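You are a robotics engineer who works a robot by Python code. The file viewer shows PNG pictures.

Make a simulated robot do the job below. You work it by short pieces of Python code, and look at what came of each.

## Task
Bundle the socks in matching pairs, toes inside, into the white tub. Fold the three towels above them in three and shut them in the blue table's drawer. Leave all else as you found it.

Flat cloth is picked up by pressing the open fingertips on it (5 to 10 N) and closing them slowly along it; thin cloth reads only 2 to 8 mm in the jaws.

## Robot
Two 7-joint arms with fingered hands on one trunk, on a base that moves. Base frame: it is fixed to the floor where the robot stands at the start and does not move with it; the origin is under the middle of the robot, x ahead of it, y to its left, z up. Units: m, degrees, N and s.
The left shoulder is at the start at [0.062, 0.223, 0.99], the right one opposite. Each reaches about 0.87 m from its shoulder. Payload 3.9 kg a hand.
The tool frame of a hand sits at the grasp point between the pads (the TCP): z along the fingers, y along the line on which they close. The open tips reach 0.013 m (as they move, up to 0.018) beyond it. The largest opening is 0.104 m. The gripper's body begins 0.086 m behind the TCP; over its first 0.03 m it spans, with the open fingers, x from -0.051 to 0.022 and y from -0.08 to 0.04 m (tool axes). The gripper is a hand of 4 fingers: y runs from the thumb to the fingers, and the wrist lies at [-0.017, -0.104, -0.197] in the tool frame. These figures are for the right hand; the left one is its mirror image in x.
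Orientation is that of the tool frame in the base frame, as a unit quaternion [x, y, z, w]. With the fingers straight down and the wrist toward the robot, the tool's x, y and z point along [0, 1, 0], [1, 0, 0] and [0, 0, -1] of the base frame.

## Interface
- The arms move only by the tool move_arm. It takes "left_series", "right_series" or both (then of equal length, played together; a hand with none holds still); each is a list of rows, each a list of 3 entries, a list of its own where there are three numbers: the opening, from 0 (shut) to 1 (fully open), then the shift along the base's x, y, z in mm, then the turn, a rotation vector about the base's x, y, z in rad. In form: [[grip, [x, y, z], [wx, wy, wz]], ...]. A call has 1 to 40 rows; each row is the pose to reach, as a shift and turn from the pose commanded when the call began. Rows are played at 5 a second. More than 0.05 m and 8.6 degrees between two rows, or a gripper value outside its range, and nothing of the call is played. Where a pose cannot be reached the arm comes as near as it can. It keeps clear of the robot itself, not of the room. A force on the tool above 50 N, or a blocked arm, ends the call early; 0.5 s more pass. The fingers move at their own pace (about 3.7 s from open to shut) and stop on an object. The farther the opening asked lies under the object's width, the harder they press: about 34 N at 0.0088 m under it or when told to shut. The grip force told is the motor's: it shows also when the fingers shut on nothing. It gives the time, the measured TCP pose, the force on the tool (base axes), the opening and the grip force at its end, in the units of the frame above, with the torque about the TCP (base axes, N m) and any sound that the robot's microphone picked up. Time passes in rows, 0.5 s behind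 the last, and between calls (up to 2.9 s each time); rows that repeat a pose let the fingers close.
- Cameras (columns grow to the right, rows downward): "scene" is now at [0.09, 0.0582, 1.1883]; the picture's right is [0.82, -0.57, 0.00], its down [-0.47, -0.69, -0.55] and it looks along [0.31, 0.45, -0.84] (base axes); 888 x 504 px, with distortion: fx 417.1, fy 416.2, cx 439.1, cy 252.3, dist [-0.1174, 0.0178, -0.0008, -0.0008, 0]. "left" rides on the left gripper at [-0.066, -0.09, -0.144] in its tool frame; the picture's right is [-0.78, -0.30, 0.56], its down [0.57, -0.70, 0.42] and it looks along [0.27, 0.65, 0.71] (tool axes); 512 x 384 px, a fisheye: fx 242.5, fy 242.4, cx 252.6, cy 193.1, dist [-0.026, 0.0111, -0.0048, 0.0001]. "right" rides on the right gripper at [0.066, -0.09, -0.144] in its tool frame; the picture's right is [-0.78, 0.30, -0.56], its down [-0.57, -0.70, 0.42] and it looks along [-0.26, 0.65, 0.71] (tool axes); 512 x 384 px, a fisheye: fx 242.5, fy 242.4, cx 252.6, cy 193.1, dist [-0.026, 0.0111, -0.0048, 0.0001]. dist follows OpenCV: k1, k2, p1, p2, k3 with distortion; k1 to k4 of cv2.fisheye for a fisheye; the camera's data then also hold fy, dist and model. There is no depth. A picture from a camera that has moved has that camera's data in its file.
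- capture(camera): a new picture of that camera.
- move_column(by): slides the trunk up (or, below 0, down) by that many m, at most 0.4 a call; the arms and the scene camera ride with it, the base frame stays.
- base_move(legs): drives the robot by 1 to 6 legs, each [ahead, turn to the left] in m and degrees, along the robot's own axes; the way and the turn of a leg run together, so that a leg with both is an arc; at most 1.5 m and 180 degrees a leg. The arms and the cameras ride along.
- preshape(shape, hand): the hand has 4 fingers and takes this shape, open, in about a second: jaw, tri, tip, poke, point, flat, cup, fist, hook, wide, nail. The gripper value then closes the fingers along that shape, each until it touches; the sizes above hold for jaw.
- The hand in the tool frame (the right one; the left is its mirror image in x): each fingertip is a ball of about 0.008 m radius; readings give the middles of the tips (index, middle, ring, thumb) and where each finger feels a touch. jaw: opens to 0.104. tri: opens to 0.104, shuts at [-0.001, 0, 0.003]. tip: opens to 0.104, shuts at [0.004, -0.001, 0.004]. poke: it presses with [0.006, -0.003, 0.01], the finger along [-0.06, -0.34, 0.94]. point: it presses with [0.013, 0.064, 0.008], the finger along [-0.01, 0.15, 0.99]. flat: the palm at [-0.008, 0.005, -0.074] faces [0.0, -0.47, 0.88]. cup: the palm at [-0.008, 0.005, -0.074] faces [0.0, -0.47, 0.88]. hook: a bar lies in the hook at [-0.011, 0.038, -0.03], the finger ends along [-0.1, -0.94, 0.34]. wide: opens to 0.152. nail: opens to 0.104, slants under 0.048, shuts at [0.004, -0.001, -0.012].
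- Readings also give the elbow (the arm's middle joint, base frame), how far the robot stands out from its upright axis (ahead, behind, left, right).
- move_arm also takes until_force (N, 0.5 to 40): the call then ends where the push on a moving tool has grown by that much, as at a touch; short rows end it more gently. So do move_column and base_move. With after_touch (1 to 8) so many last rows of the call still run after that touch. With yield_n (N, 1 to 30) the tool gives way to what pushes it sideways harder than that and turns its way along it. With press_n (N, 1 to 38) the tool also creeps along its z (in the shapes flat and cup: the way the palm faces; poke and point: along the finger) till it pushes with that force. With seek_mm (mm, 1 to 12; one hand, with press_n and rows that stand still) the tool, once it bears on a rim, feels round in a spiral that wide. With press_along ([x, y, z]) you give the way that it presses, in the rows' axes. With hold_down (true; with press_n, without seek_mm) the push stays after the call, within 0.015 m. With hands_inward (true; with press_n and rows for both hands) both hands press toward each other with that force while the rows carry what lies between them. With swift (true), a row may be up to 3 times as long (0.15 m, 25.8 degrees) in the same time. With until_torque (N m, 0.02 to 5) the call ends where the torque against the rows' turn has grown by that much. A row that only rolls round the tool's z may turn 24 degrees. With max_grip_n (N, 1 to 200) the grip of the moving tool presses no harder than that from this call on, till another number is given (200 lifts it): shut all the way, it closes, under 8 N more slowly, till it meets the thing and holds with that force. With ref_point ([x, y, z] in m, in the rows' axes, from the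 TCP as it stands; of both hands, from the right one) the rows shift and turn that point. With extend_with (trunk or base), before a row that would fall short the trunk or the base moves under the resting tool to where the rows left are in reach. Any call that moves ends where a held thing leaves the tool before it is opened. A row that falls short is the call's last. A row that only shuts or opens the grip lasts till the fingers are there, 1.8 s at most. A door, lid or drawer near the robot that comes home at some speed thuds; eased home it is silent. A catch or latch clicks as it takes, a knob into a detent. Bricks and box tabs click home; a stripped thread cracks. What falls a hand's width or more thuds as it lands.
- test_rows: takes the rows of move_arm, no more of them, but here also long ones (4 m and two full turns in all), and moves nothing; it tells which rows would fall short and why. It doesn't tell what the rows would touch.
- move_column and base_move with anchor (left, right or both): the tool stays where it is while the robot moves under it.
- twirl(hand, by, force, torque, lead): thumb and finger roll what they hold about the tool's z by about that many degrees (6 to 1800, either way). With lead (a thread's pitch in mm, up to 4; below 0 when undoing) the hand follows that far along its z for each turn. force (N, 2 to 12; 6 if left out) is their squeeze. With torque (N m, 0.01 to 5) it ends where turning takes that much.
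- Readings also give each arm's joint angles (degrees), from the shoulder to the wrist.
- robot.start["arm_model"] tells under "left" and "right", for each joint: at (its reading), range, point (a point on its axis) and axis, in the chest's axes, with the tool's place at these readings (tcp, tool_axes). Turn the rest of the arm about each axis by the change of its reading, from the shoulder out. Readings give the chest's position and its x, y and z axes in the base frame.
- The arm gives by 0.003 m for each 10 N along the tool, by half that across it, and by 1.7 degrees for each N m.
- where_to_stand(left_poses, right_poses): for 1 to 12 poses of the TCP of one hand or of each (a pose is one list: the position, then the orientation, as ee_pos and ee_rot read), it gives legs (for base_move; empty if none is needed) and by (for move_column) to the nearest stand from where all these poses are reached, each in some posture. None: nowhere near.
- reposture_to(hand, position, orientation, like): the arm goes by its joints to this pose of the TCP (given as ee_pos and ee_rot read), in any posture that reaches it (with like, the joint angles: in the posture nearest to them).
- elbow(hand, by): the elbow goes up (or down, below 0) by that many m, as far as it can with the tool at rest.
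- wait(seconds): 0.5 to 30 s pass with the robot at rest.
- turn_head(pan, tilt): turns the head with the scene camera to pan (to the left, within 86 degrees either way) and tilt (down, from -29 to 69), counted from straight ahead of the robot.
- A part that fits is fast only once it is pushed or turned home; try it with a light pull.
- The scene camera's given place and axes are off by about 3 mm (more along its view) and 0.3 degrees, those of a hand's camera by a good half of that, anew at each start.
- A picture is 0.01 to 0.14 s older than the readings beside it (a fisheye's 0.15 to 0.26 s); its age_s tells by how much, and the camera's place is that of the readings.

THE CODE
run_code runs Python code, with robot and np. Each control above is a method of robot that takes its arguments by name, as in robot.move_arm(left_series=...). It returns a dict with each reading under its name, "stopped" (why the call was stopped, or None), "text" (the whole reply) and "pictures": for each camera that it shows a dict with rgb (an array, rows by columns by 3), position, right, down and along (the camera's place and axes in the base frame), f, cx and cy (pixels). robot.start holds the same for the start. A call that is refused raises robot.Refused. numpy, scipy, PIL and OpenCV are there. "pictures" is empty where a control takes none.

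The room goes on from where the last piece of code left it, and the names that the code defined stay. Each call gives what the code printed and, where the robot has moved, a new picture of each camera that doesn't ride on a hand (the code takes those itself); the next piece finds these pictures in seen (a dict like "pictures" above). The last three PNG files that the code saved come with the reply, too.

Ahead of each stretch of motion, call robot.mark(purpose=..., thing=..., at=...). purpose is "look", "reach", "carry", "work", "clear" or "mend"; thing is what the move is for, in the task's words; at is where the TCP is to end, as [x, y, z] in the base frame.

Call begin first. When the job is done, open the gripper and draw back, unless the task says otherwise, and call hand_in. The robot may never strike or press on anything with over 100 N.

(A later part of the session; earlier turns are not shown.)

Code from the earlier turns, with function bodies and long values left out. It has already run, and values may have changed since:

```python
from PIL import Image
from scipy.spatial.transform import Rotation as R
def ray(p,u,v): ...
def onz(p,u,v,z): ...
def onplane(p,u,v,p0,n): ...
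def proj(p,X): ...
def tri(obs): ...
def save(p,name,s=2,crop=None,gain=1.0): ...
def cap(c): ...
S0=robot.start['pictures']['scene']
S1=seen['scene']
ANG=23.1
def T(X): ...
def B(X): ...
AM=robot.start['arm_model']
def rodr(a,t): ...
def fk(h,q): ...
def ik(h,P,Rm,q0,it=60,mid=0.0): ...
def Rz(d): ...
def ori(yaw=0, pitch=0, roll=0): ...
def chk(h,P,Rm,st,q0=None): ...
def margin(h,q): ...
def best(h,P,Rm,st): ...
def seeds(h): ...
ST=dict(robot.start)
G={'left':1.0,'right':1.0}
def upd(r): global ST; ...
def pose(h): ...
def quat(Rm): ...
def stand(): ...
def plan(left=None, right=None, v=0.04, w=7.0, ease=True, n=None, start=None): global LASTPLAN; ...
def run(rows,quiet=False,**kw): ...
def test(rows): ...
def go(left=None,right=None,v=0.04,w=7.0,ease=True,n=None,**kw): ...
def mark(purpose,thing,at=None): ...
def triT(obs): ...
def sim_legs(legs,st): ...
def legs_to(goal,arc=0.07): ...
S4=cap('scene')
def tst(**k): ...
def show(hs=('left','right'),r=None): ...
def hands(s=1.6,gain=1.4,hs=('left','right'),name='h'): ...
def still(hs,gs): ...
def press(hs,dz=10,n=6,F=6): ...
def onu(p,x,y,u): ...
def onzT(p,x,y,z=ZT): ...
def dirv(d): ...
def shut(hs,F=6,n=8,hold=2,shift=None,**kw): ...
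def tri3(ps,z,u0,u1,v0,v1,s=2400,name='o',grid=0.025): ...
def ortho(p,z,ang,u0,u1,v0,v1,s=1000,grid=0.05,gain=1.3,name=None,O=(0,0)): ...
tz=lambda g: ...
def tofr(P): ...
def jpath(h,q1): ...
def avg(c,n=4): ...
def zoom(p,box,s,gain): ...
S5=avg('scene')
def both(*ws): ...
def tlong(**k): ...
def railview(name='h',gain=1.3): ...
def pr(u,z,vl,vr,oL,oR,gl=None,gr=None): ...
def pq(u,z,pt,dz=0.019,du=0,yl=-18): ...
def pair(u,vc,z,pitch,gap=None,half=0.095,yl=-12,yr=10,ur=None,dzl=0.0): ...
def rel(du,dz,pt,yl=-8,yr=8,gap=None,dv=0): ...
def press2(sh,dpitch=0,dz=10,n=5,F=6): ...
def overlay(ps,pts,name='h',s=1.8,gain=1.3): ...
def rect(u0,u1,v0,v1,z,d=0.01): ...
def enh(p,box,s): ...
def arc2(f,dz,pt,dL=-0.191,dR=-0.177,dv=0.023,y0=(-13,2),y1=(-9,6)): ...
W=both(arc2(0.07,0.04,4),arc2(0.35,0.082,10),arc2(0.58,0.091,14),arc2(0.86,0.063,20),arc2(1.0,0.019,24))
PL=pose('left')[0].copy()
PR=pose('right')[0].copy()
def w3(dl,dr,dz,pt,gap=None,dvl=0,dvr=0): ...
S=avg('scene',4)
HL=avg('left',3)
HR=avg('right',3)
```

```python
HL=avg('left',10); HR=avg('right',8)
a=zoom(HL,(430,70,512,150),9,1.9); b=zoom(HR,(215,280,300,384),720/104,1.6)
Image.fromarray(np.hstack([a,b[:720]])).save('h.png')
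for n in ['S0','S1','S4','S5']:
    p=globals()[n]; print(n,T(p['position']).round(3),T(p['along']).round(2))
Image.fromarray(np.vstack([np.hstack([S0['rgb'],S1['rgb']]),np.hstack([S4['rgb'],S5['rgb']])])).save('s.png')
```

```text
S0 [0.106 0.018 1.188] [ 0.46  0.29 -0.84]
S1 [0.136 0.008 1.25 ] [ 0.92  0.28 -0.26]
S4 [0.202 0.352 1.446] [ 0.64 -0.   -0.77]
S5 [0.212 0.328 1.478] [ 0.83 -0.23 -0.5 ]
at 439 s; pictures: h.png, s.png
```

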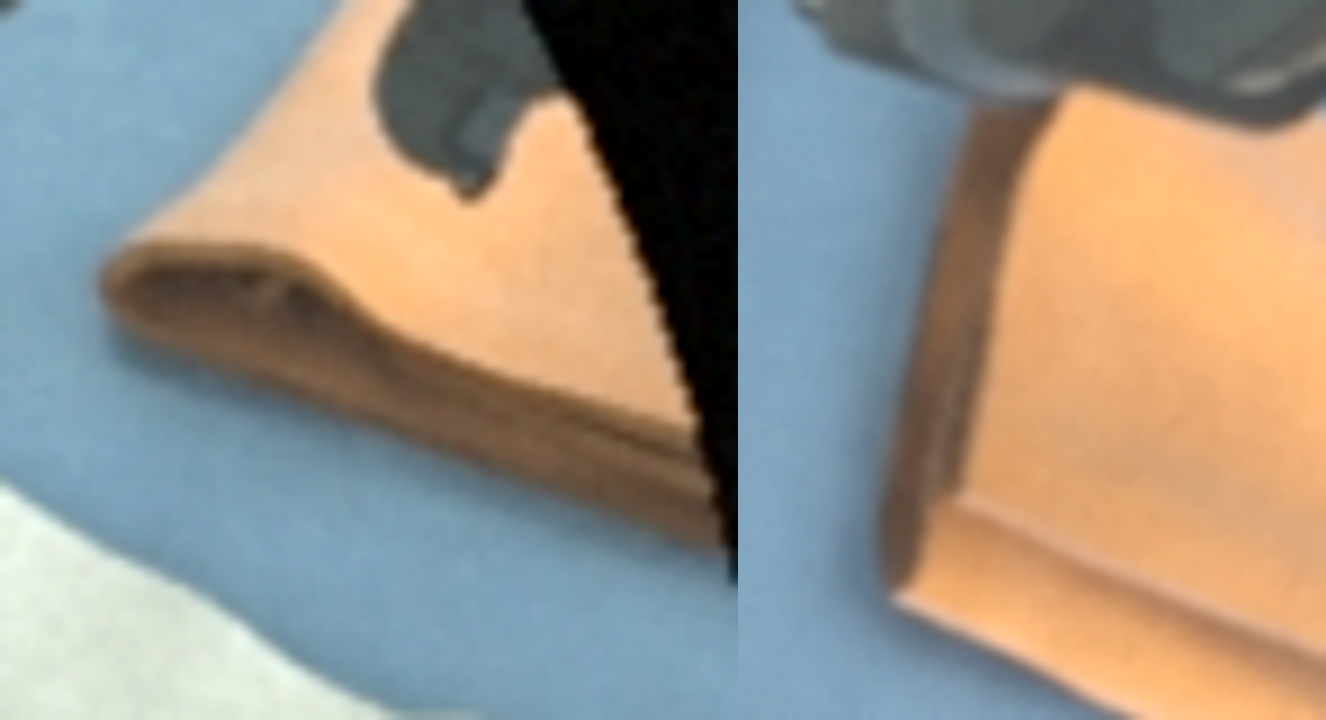

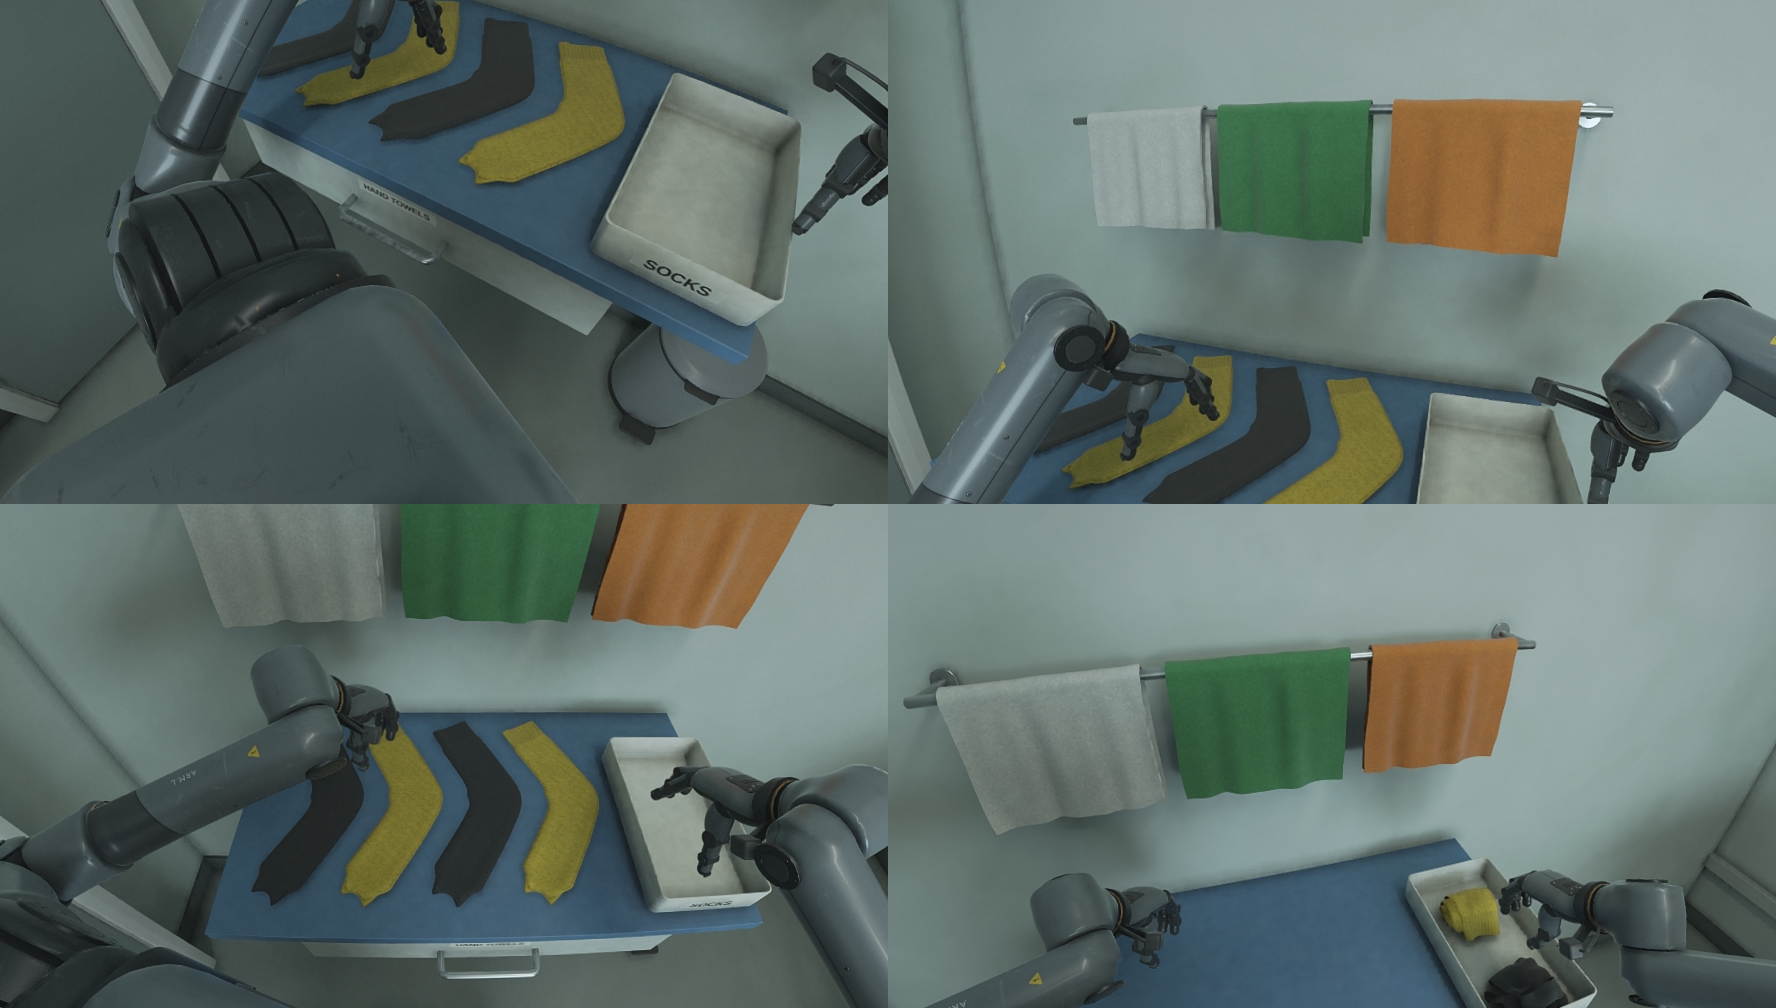

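```python
a=zoom(S0,(320,160,470,280),6,1.6); b=zoom(S4,(415,400,565,504),6,1.6)
b=np.vstack([b,np.zeros((720-b.shape[0],900,3),np.uint8)])
Image.fromarray(np.hstack([a,b])).save('h.png')
print(triT([(S0,587,335),(S4,655,951-504)]), triT([(S0,262,160),(S4,313,956-504)]))
```

```text
(array([ 0.381, -0.037,  0.683]), [0.0008, 0.0008]) (array([0.389, 0.574, 0.673]), [0.0007, 0.0007])
at 439 s; pictures: h.png
```

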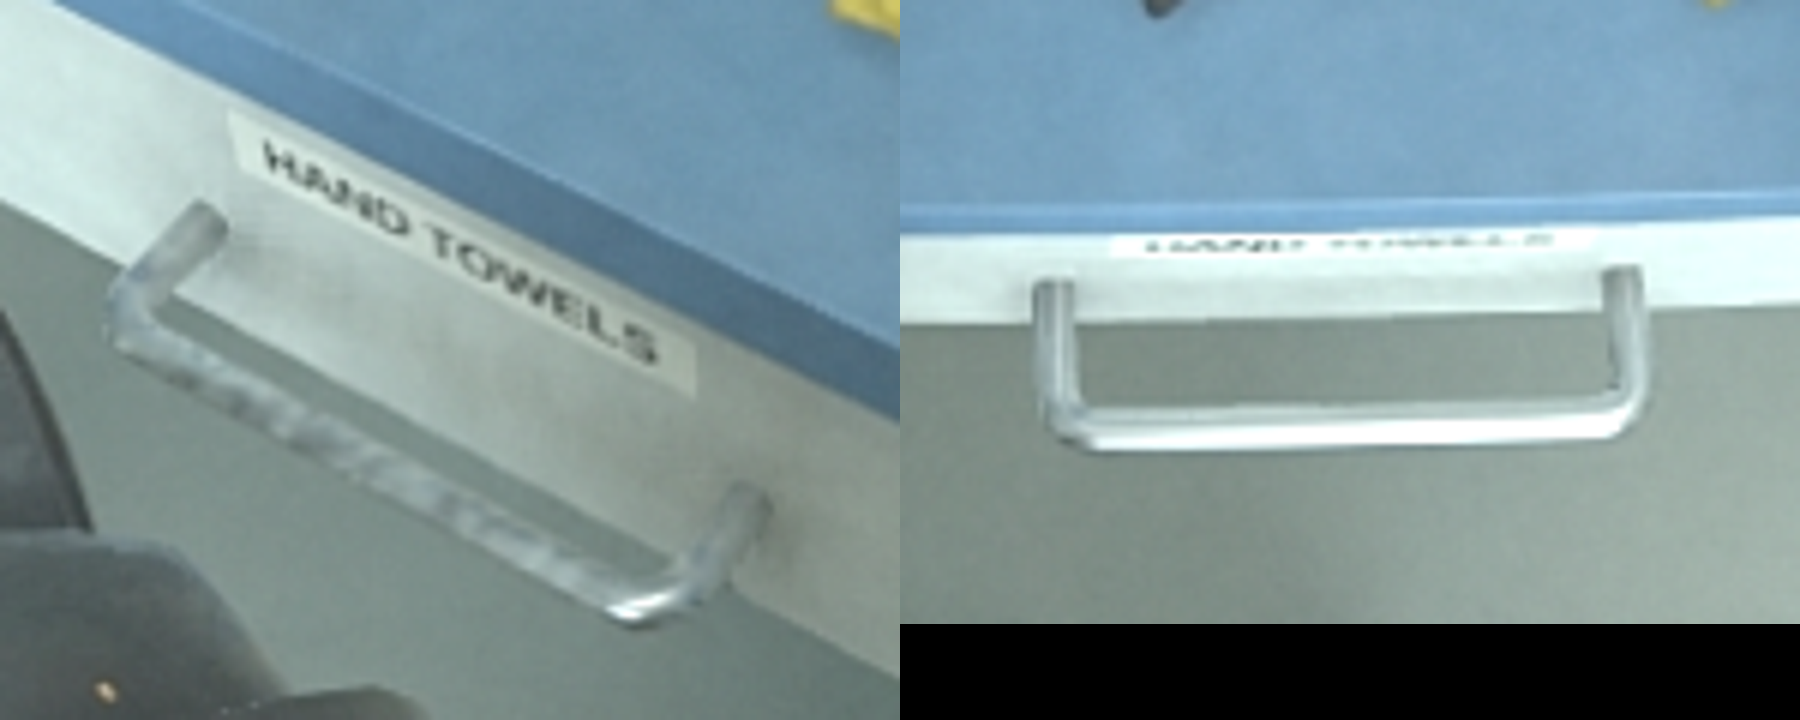

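```python
f0=lambda x,y:(S0,320+x/6-.5,160+y/6-.5); f4=lambda x,y:(S4,415+(x-900)/6-.5,400+y/6-.5)
print('roots',triT([f0(210,220),f4(1053,287)]),triT([f0(752,500),f4(1622,272)]))
print('bends',triT([f0(128,325),f4(1070,420)]),triT([f0(655,607),f4(1618,412)]))
print(ST['text'])
```

```text
roots (array([0.388, 0.349, 0.712]), [0.0003, 0.0003]) (array([0.389, 0.188, 0.712]), [0.0006, 0.0006])
bends (array([0.352, 0.345, 0.711]), [0.001, 0.001]) (array([0.353, 0.193, 0.708]), [0.0006, 0.0006])
time_s: 438.8
left_ee_pos: [0.1706, 0.803, 0.929]
left_ee_rot: [0.605, 0.781, 0.122, 0.095]
left_contact_force: [0.2, -0.3, -0.2]
left_moment: [0.03, 0.02, 0.03]
left_finger_gap: 0.0377
left_finger_force: 0.0
left_shape: jaw
left_fingertips: [[-0.0078, 0.0261, 0.0045], [0.0107, 0.0278, 0.004], [0.0315, 0.0278, -0.0006], [0.0004, -0.0282, 0.0031]]
left_joint angles: [-30.3, 72.4, -14.7, 138.9, 0.1, -30.8, 58.3]
left_elbow: [-0.3279, 0.789, 1.1548]
right_ee_pos: [0.2628, 0.572, 0.9256]
right_ee_rot: [0.501, 0.851, 0.138, 0.079]
right_contact_force: [0.2, -0.1, 0.1]
right_moment: [0.01, 0.04, 0.02]
right_finger_gap: 0.0385
right_finger_force: 0.1
right_shape: wide
right_fingertips: [[0.0089, 0.0274, 0.0033], [-0.0111, 0.0278, 0.0042], [-0.0325, 0.0275, -0.0001], [0.0001, -0.0284, 0.0035]]
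right_joint angles: [4.9, 22.9, -68.8, 126.8, -40.2, -89.2, 69.5]
right_elbow: [0.1788, 0.158, 0.9641]
left joints allow a turn about the tool's z of: [40.0, -120.0]
right joints allow a turn about the tool's z of: [50.0, -330.0]
trunk travel left (down, up): [-0.691, 0.249]
robot x, y, heading: [-0.0719, 0.37, 30.8]
stands out: [0.49, 0.24, 0.57, 0.38]
chest position: [-0.0726, 0.3682, 1.2387]
chest axes: [[0.857, 0.5153, -0.0001], [-0.5153, 0.857, -0.0001], [0.0, 0.0001, 1.0]]
head pan, tilt: [4.0, 42.0]
at 439 s; pictures: none, as the robot has not moved
```

```python
pics={k:v for k,v in globals().items() if isinstance(v,dict) and 'rgb' in v and 'along' in v}
for k,p in pics.items():
    if p['model']!='fisheye':
        px=proj(p,B([[-0.3,0.35,0.0],[-0.3,0.55,0.3],[-0.3,0.15,0.3],[-0.35,0.4,0.8]]))
        print(k,T(p['position']).round(2),T(p['along']).round(2),px.round(0).tolist())
import os,glob; print(sorted(glob.glob('*.png'))[:50])
```

```text
p [0.21 0.33 1.48] [ 0.83 -0.23 -0.5 ] [[417539.0, 416452.0], [417539.0, 416452.0], [417539.0, 416452.0], [417539.0, 416452.0]]
S0 [0.11 0.02 1.19] [ 0.46  0.29 -0.84] [[233.0, 578.0], [99.0, 525.0], [243.0, 678.0], [417539.0, 416452.0]]
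S1 [0.14 0.01 1.25] [ 0.92  0.28 -0.26] [[417539.0, 416452.0], [417539.0, 416452.0], [417539.0, 416452.0], [417539.0, 416452.0]]
S2 [0.09 0.06 1.22] [ 0.37  0.73 -0.57] [[221.0, 684.0], [157.0, 550.0], [417539.0, 416452.0], [417539.0, 416452.0]]
S3 [0.09 0.06 1.47] [ 0.37  0.73 -0.57] [[255.0, 696.0], [202.0, 587.0], [220.0, 823.0], [41.0, 607.0]]
S4 [0.2  0.35 1.45] [ 0.64 -0.   -0.77] [[440.0, 814.0], [417539.0, 416452.0], [417539.0, 416452.0], [417539.0, 416452.0]]
S [0.21 0.39 1.46] [ 0.73  0.15 -0.67] [[417539.0, 416452.0], [417539.0, 416452.0], [417539.0, 416452.0], [417539.0, 416452.0]]
St [0.2  0.35 1.45] [ 0.64 -0.   -0.77] [[441.0, 813.0], [417539.0, 416452.0], [417539.0, 416452.0], [417539.0, 416452.0]]
S5 [0.21 0.33 1.48] [ 0.83 -0.23 -0.5 ] [[417539.0, 416452.0], [417539.0, 416452.0], [417539.0, 416452.0], [417539.0, 416452.0]]
['h.png', 'ha.png', 'left.png', 'o.png', 'o0.png', 'o1.png', 'right.png', 's.png', 's0.png', 's1.png', 's3.png', 'sc.png', 'z.png']
at 439 s; pictures: none, as the robot has not moved
```

```python
mark('look','room behind the robot')
r=upd(robot.turn_head(pan=86,tilt=45))
SB=avg('scene',3)
pts=[[-0.05+0.26*np.cos(a),0.36+0.26*np.sin(a),z] for a in np.linspace(0.5*np.pi,1.5*np.pi,25) for z in (0.0,0.8)]
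overlay([SB],pts,'s',s=1.8,gain=1.4)
```

```text
at 441 s; pictures: scene, s.png
```

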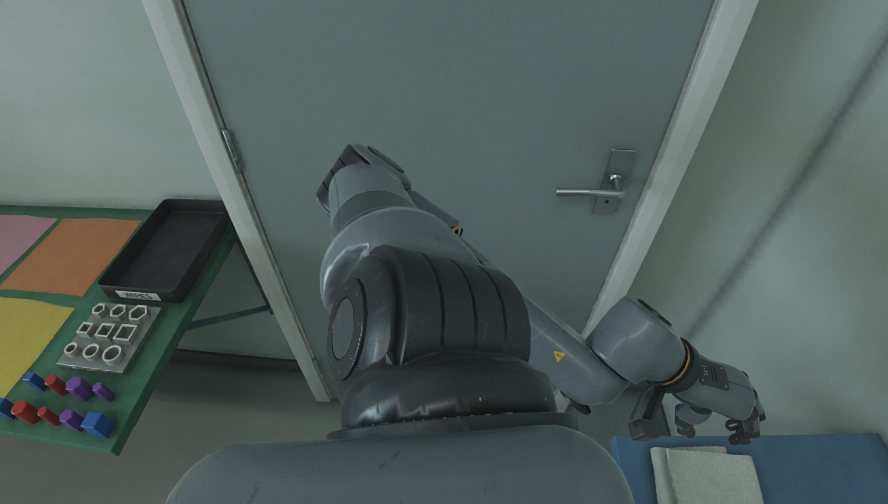

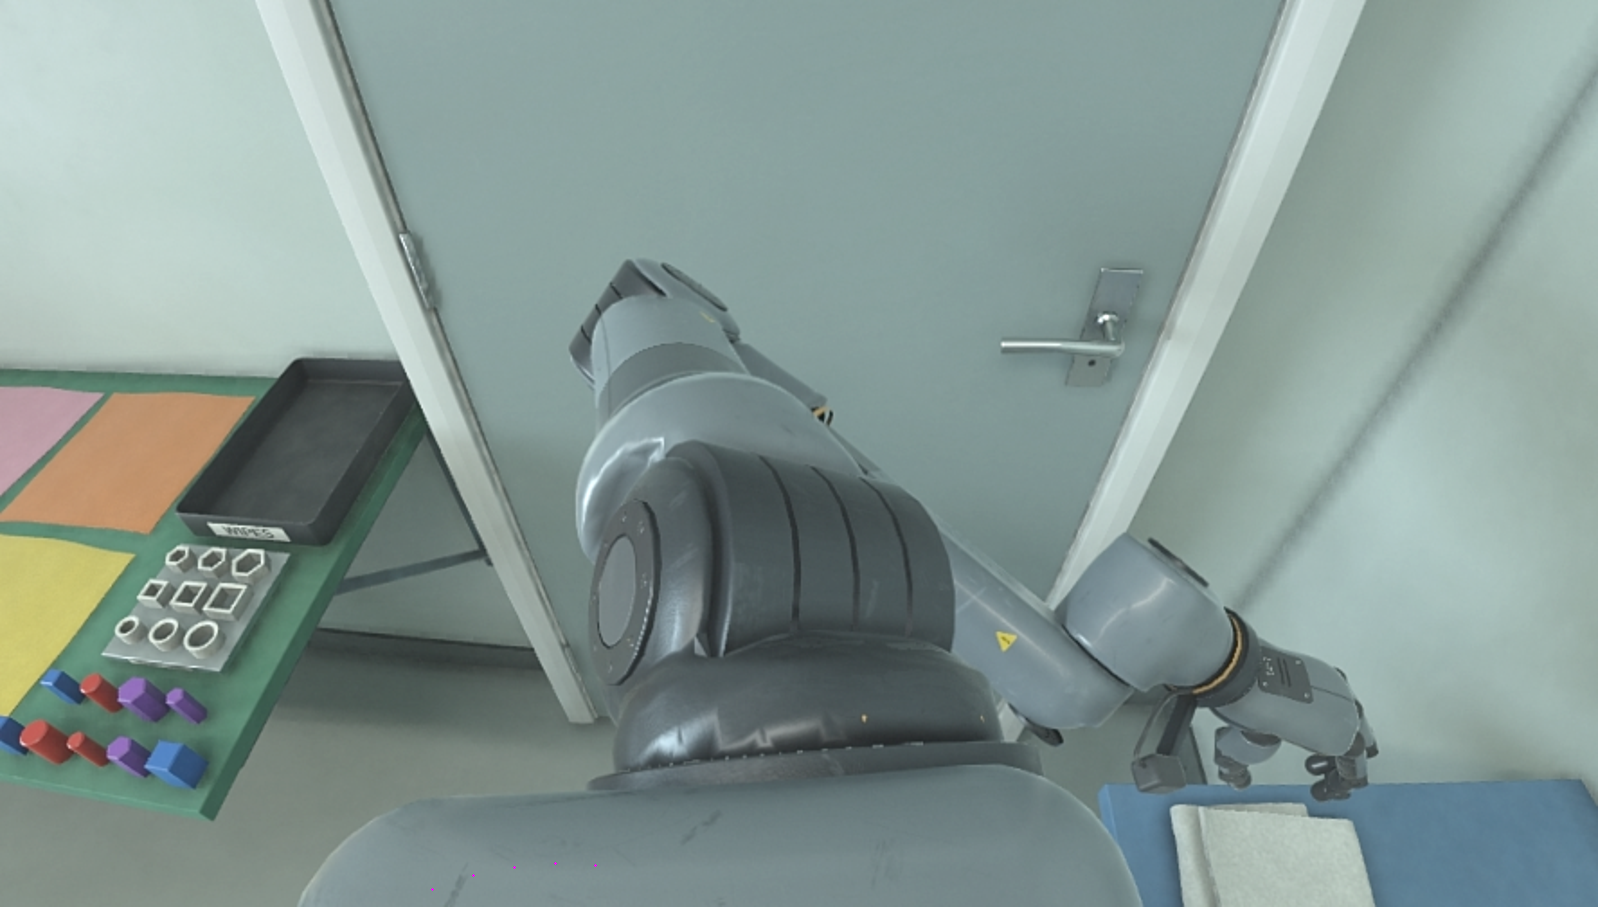

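```python
print(onzT(SB,117,452,0.8),onzT(SB,117,452,0.75),onzT(SB,238,215,0.8))
print(AM['left']['range'])
keys={'R handle':('right',(0.348,0.26,0.712),ori(0,10)),'R handle out':('right',(0.125,0.26,0.712),ori(0,0)),
 'L handle out':('left',(0.125,0.28,0.712),ori(0,0)),
 'R pile':('right',(0.29,0.02,0.70),ori(6,5)),'L pileR':('left',(0.29,0.235,0.70),ori(-8,5)),
 'R pileL':('right',(0.29,0.305,0.70),ori(6,5)),'L pileL':('left',(0.29,0.52,0.70),ori(-8,5)),
 'R white':('right',(0.45,0.45,0.812),ori(6,3)),'L white':('left',(0.46,0.665,0.815),ori(-8,3)),
 'R far':('right',(0.70,0.16,0.812),ori(6,0)),'L far':('left',(0.70,0.37,0.815),ori(-8,0)),
 'R far10':('right',(0.68,0.16,0.812),ori(6,10)),'L far10':('left',(0.68,0.37,0.815),ori(-8,10)),
 'R rail':('right',(0.785,0.165,1.30),ori(6,70)),'L rail':('left',(0.79,0.365,1.30),ori(-6,70))}
for st in [(-0.05,0.36,-7,1.238),(-0.05,0.30,0,1.238),(-0.05,0.30,0,1.15),(-0.10,0.30,0,1.15)]:
    print(st)
    for k,(h,P,Rm) in keys.items():
        q,e,el=chk(h,P,Rm,st,ST[h+'_joint angles']); print('  ',k,q.astype(int).tolist(),e,el,round(margin(h,q)))
```

```text
[-0.407  0.617  0.8  ] [-0.448  0.629  0.75 ] [-0.434  1.203  0.8  ]
[[-66.0, 170.0], [-23.0, 147.0], [-147.0, 147.0], [2.0, 144.0], [-164.0, 164.0], [-115.0, 115.0], [-172.0, 172.0]]
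(-0.05, 0.36, -7, 1.238)
   R handle [0, 32, -64, 101, -35, -53, 81] 0.0 [-0.01 -0.    0.98] 55
   R handle out [-19, 47, -77, 117, -50, -61, 91] 0.0 [-0.12 -0.05  1.03] 47
   L handle out [-27, 13, -75, 96, -60, -72, 89] 0.0 [-0.08  0.62  0.98] 36
   R pile [-15, 65, -45, 103, -31, -18, 87] 0.0 [-0.08 -0.12  1.1 ] 51
   L pileR [-4, 7, -68, 85, -44, -65, 80] 0.0 [0.04 0.58 0.95] 30
   R pileL [-2, 31, -70, 103, -34, -55, 77] 0.0 [-0.02  0.01  0.98] 54
   L pileL [-30, 42, -41, 112, -38, -37, 75] 0.0001 [-0.06  0.76  1.04] 36
   R white [29, 4, -68, 85, -8, -73, 67] 0.0001 [0.15 0.13 0.99] 27
   L white [-12, 75, -30, 116, 15, -33, 61] 0.0 [0.07 0.85 1.15] 54
   R far [58, 13, -51, 33, 42, -39, 21] 0.0001 [0.26 0.1  1.1 ] 18
   L far [52, 19, -56, 51, 27, -48, 49] 0.0 [0.3  0.57 1.08] 36
   R far10 [45, 23, -52, 57, 22, -34, 40] 0.0 [0.21 0.04 1.06] 42
   L far10 [41, 22, -52, 64, 6, -46, 60] 0.0 [0.27 0.61 1.04] 45
   R rail [57, 16, -16, 61, -37, -11, 66] 0.0 [0.26 0.07 1.12] 39
   L rail [57, 24, -30, 69, -46, -33, 83] 0.0 [0.33 0.59 1.12] 47
(-0.05, 0.3, 0, 1.238)
   R handle [-2, 27, -64, 99, -39, -59, 85] 0.0 [ 0.02 -0.03  0.97] 50
   R handle out [-21, 37, -79, 112, -53, -69, 93] 0.0 [-0.08 -0.07  1.01] 45
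   L handle out [-28, 23, -74, 104, -59, -66, 85] 0.0 [-0.12  0.6   0.99] 38
   R pile [-20, 65, -48, 108, -39, -28, 98] 0.0 [-0.04 -0.17  1.1 ] 46
   L pileR [-6, 12, -68, 91, -42, -60, 74] 0.0 [-0.    0.56  0.95] 35
   R pileL [-3, 25, -70, 99, -38, -61, 81] 0.0 [ 0.01 -0.02  0.96] 48
   L pileL [-27, 46, -39, 111, -29, -31, 67] 0.0 [-0.09  0.71  1.04] 39
   R white [31, 1, -67, 80, -9, -75, 73] 0.0001 [0.18 0.11 0.99] 24
   L white [2, 77, -40, 110, 26, -28, 51] 0.0 [0.05 0.8  1.15] 68
   R far [49, 20, -47, 49, 30, -46, 33] 0.0 [0.27 0.04 1.08] 34
   L far [56, 15, -59, 45, 34, -43, 42] 0.0 [0.28 0.53 1.09] 30
   R far10 [39, 26, -48, 65, 13, -40, 48] 0.0 [ 0.23 -0.01  1.04] 49
   L far10 [44, 21, -55, 61, 11, -41, 54] 0.0 [0.25 0.57 1.05] 44
   R rail [53, 22, -19, 70, -39, -20, 70] 0.0 [0.28 0.02 1.1 ] 45
   L rail [59, 18, -26, 64, -48, -25, 82] 0.0 [0.3  0.55 1.12] 41
(-0.05, 0.3, 0, 1.15)
   R handle [-4, 29, -61, 116, -34, -69, 72] 0.0 [ 0.01 -0.04  0.88] 46
   R handle out [-26, 39, -79, 128, -54, -77, 81] 0.0001 [-0.11 -0.08  0.93] 32
   L handle out [-29, 25, -80, 120, -58, -78, 76] 0.0001 [-0.12  0.61  0.91] 37
   R pile [-25, 80, -42, 126, -29, -34, 96] 0.0001 [-0.03 -0.2   1.09] 36
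   L pileR [-5, 14, -69, 108, -37, -73, 65] 0.0 [0.   0.57 0.86] 37
   R pileL [-6, 25, -68, 116, -35, -72, 69] 0.0 [-0.   -0.02  0.88] 43
   L pileL [-28, 61, -39, 129, -22, -41, 70] 0.0001 [-0.07  0.76  1.01] 30
   R white [35, 1, -62, 91, -5, -87, 67] 0.0001 [0.2  0.11 0.92] 24
   L white [0, 91, -32, 121, 38, -31, 52] 0.0 [0.05 0.81 1.14] 46
   R far [49, 24, -39, 64, 29, -60, 32] 0.0 [0.27 0.01 1.  ] 47
   L far [58, 24, -56, 62, 37, -56, 43] 0.0 [0.29 0.57 1.03] 47
   R far10 [39, 29, -41, 78, 18, -53, 42] 0.0 [ 0.23 -0.02  0.97] 52
   L far10 [47, 28, -53, 76, 19, -53, 52] 0.0 [0.26 0.6  0.99] 51
   R rail [63, 24, -20, 70, -20, -27, 55] 0.0 [0.31 0.02 1.07] 47
   L rail [70, 25, -33, 64, -29, -30, 74] 0.0 [0.32 0.56 1.1 ] 48
(-0.1, 0.3, 0, 1.15)
   R handle [3, 27, -58, 110, -28, -68, 70] 0.0 [-0.   -0.03  0.88] 47
   R handle out [-22, 36, -73, 128, -46, -76, 75] 0.0001 [-0.14 -0.06  0.92] 32
   L handle out [-23, 22, -75, 120, -51, -78, 71] 0.0001 [-0.15  0.6   0.89] 37
   R pile [-17, 75, -42, 123, -15, -35, 82] 0.0001 [-0.07 -0.2   1.06] 42
   L pileR [3, 14, -67, 104, -29, -73, 65] 0.0 [-0.    0.57  0.86] 37
   R pileL [0, 24, -64, 112, -27, -71, 67] 0.0 [-0.02 -0.01  0.87] 44
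   L pileL [-18, 59, -40, 126, -12, -43, 64] 0.0001 [-0.09  0.76  0.99] 36
   R white [42, 2, -61, 83, 1, -82, 67] 0.0001 [0.18 0.12 0.94] 25
   L white [14, 84, -40, 113, 46, -35, 43] 0.0 [0.03 0.8  1.11] 62
   R far [62, 16, -41, 37, 37, -50, 24] 0.0001 [0.25 0.07 1.04] 22
   L far [71, 11, -60, 29, 51, -45, 30] 0.0003 [0.26 0.49 1.07] 14
   R far10 [48, 24, -42, 61, 22, -47, 37] 0.0 [0.22 0.01 0.99] 46
   L far10 [56, 22, -55, 58, 25, -45, 47] 0.0 [0.24 0.56 1.02] 43
   R rail [71, 19, -15, 49, -29, -15, 60] 0.0 [0.27 0.06 1.1 ] 34
   L rail [78, 17, -26, 39, -47, -17, 86] 0.0001 [0.28 0.51 1.13] 24
at 441 s; pictures: none, as the robot has not moved
```

```python
def probe(h,wps):
    p0,R0_=pose(h); rows={h+'_series':[[G[h],(B(np.array(x[0])-p0)*1000).tolist(),B(R.from_matrix(x[1]@R0_.T).as_rotvec()).tolist()] for x in wps]}
    try: return [l for l in robot.test_rows(**rows)['text'].split('\n') if 'fingertips at' not in l]
    except Exception as e: return str(e)
st=stand()
def loc(a,l,z): return np.array([st[0],st[1],0])+Rz(st[2])@np.array([a,l,z])
for l in (-0.06,-0.15,-0.22):
  for pt in (15,):
    print(l,pt,probe('right',[(loc(0.42,l,0.75),ori(st[2],pt))]+[(loc(a,l,0.711),ori(st[2],pt)) for a in (0.38,0.34,0.30,0.26,0.22,0.18)]))
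```

```text
-0.06 15 ['every row is in reach']
-0.15 15 ['every row is in reach']
-0.22 15 ['every row is in reach']
at 441 s; pictures: scene
```

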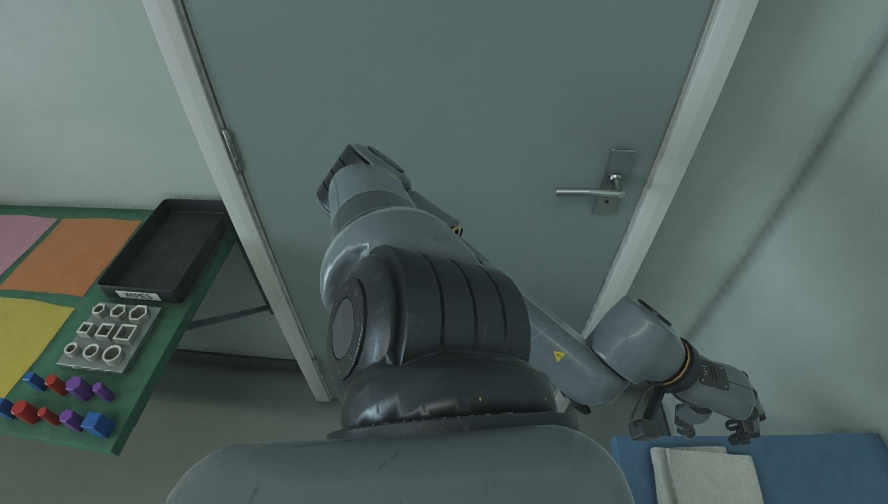

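```python
for z,pt in ((0.711,15),(0.711,30),(0.76,10),(0.80,10),(0.85,10)):
    print(z,pt,probe('right',[(loc(0.42,-0.04,0.8),ori(st[2],pt))]+[(loc(a,-0.04,z),ori(st[2],pt)) for a in (0.34,0.30,0.26,0.22,0.18,0.14,0.10,0.06)]))
```

```text
0.711 15 ["right hand would fall short: row 7, 8, 9 (row 7: the arm would meet the robot's body; short by 0.01 m and 0.0 degrees; no clear posture reaches the last pose from here; it does with the base -0.1 m ahead and 0.0 to the left; it does with the tool turned by [-15.0, 26.0, 0.0] degrees about the base axes; with extend_with the robot looks for a place from which the rows are in reach)"]
0.711 30 ["right hand would fall short: row 6, 7, 8, 9 (row 6: the arm would meet the robot's body; short by 0.005 m and 0.0 degrees; no clear posture reaches the last pose from here; it does with the base -0.2 m ahead and 0.0 to the left; with extend_with the robot looks for a place from which the rows are in reach)"]
0.76 10 ["right hand would fall short: row 8, 9 (row 8: the arm would meet the robot's body; short by 0.04 m and 0.0 degrees; no clear posture reaches the last pose from here; it does with the base -0.1 m ahead and 0.0 to the left; it does with the tool turned by [-15.0, 26.0, 0.0] degrees about the base axes; with extend_with the robot looks for a place from which the rows are in reach)"]
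0.8 10 ["right hand would fall short: row 7, 8, 9 (row 7: the arm would meet the robot's body; short by 0.02 m and 0.0 degrees; no clear posture reaches the last pose from here; it does with the base -0.1 m ahead and 0.0 to the left; it does with the tool turned by [-15.0, 26.0, 0.0] degrees about the base axes; with extend_with the robot looks for a place from which the rows are in reach)"]
0.85 10 ["right hand would fall short: row 5, 6, 7, 8, 9 (row 5: the arm would meet the robot's body; short by 0.039 m and 0.0 degrees; no clear posture reaches the last pose from here; it does with the base -0.1 m ahead and 0.0 to the left and the trunk moved by 0.15; with extend_with the robot looks for a place from which the rows are in reach)"]
at 441 s; pictures: scene
```

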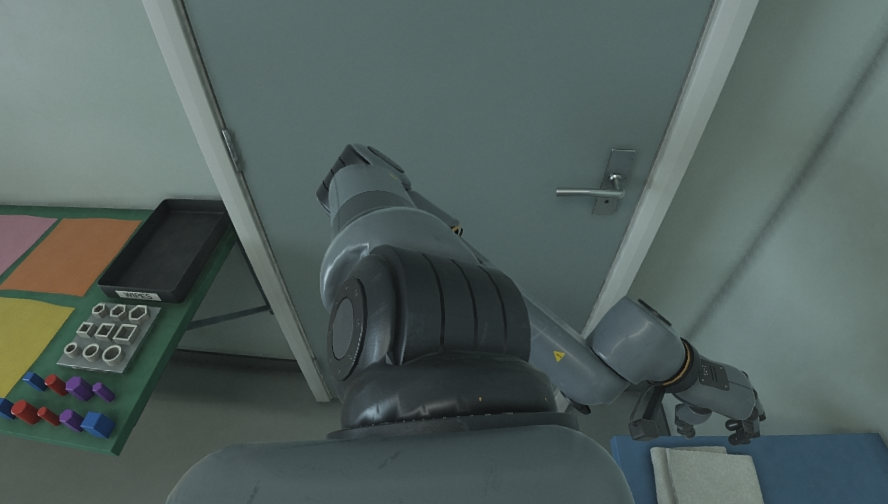

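```python
legs=[[-0.07,20],[-0.08,-29]]
print(sim_legs(legs,stand()))
mark('look','drawer')
upd(robot.turn_head(pan=-3,tilt=58))
mark('reach','drawer')
upd(robot.base_move(legs=legs)); show()
S=avg('scene',3); save(S,'s',1.8,gain=1.3)
hands(1.8,1.3);
```

```text
[-0.06440631  0.32975176 -1.3       ]
t 446.3 stopped: None stand [-0.064, 0.326, -0.6, 1.239]
left [0.3709 0.5687 0.9288] ypr [-17.3  17.8  -0. ] F [ 0.1 -0.3 -0.1] gap 0.0377 gf 0.0 q [-30, 72, -15, 139, 0, -31, 58] el [-0.06  0.82  1.15]
   tips [[-0.0078, 0.0261, 0.0045], [0.0107, 0.0278, 0.004], [0.0315, 0.0278, -0.0006], [0.0004, -0.0282, 0.0031]]
right [0.3281 0.3236 0.925 ] ypr [-2.8 18.1  0.2] F [ 0.1 -0.2  0.2] gap 0.0385 gf 0.0 q [5, 23, -69, 127, -40, -89, 69] el [0.04 0.02 0.96]
   tips [[0.0089, 0.0274, 0.0033], [-0.0111, 0.0278, 0.0042], [-0.0325, 0.0275, -0.0001], [0.0001, -0.0284, 0.0035]]
at 446 s; pictures: scene, s.png, h.png
```

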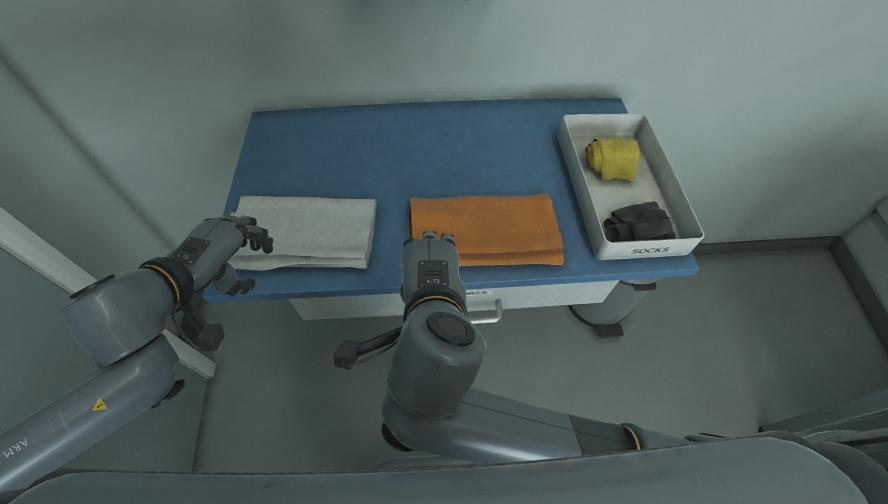

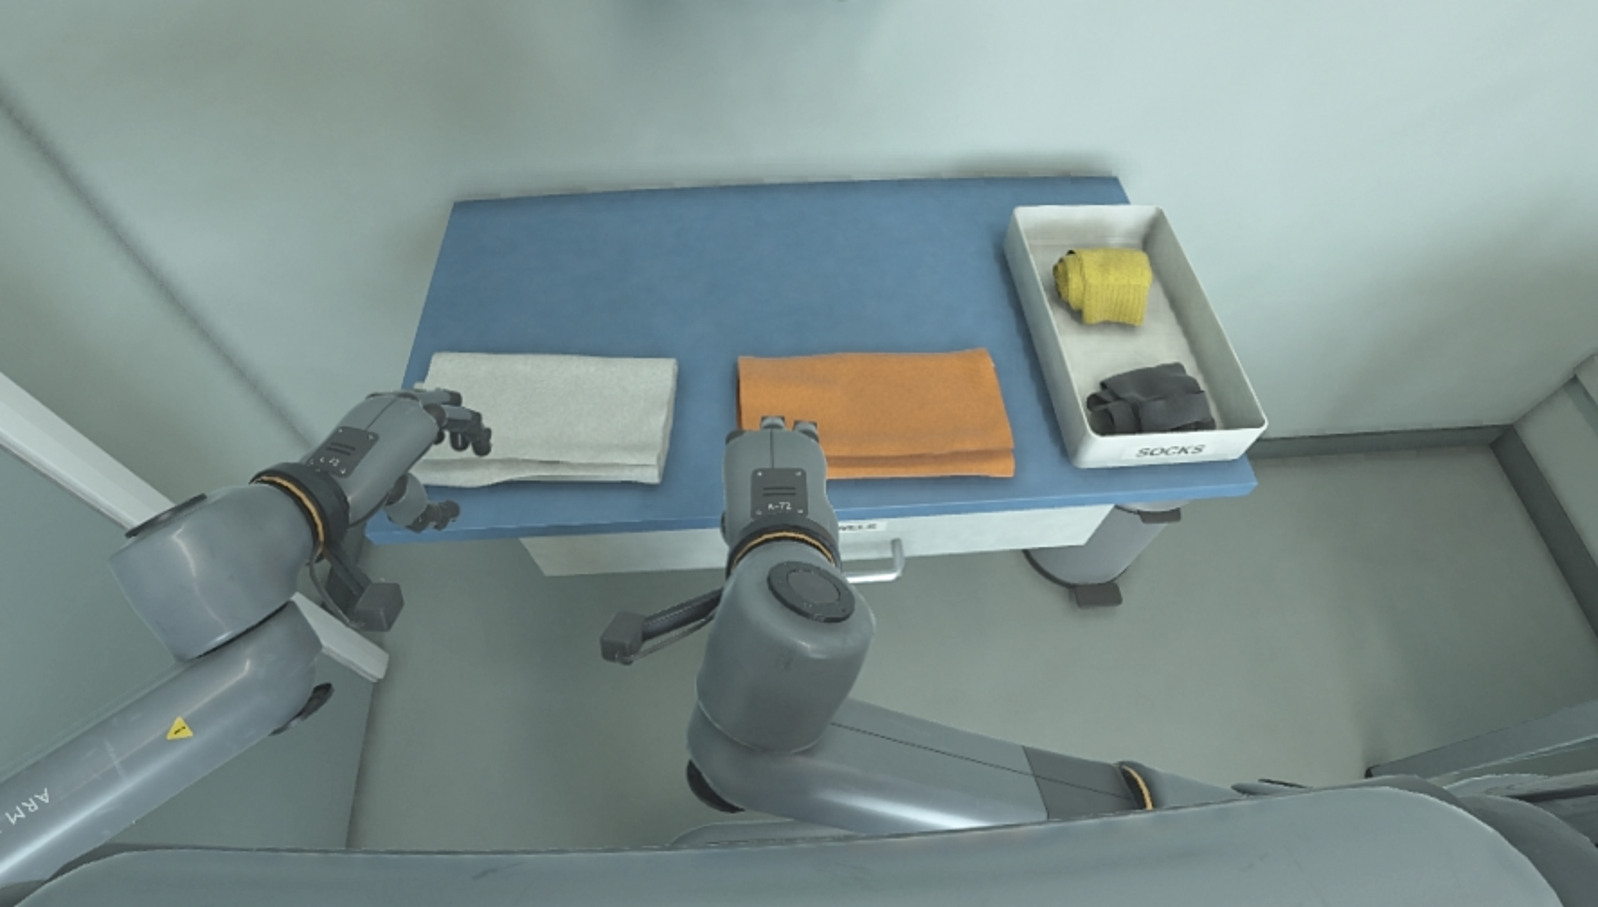

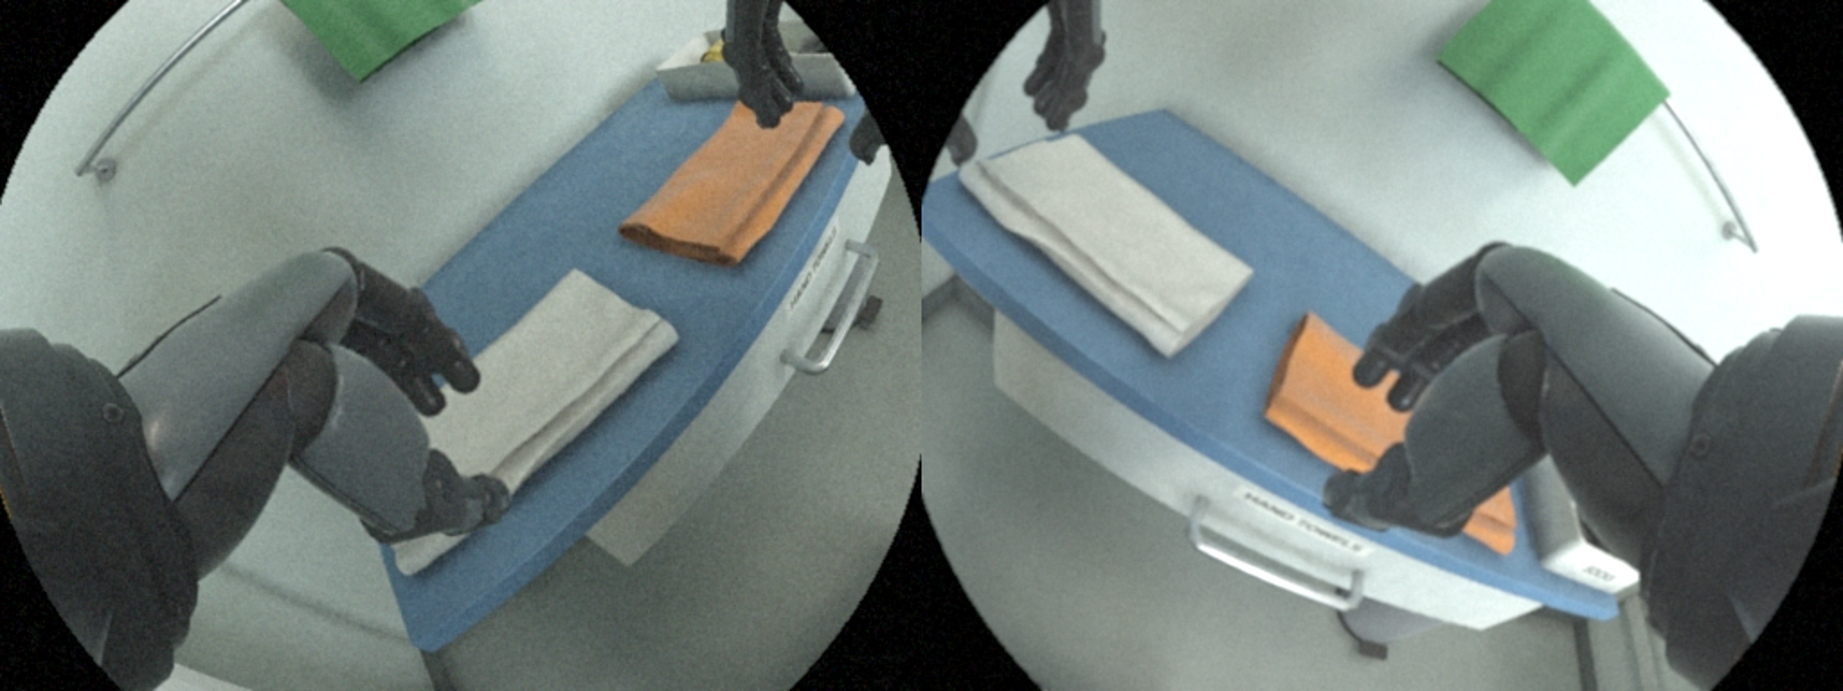

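```python
S=avg('scene',4); HL=avg('left',4); HR=avg('right',4)
hp=[[0.348,v,0.711] for v in np.arange(0.20,0.341,0.01)]+[[u,v,0.711] for u in (0.358,0.368,0.378,0.388) for v in (0.188,0.349)]
pts=hp+rect(0.385,0.876,-0.181,0.716,0.797,0.02)
overlay([HL,HR],pts,'h',s=3.6); im=Image.open('h.png'); 
Image.fromarray(np.hstack([np.array(im.crop((1300,300,1843,900))),np.array(im.crop((2250,800,3050,1400)))])).save('h.png')
overlay([S],pts,'s',s=2)
Image.fromarray(np.hstack([ortho(p,0.711,ANG,0.30,0.42,0.15,0.39,2500,grid=0.01,gain=1.2) for p in (S,HL,HR)])).save('o.png')
```

```text
at 446 s; pictures: h.png, s.png, o.png
```

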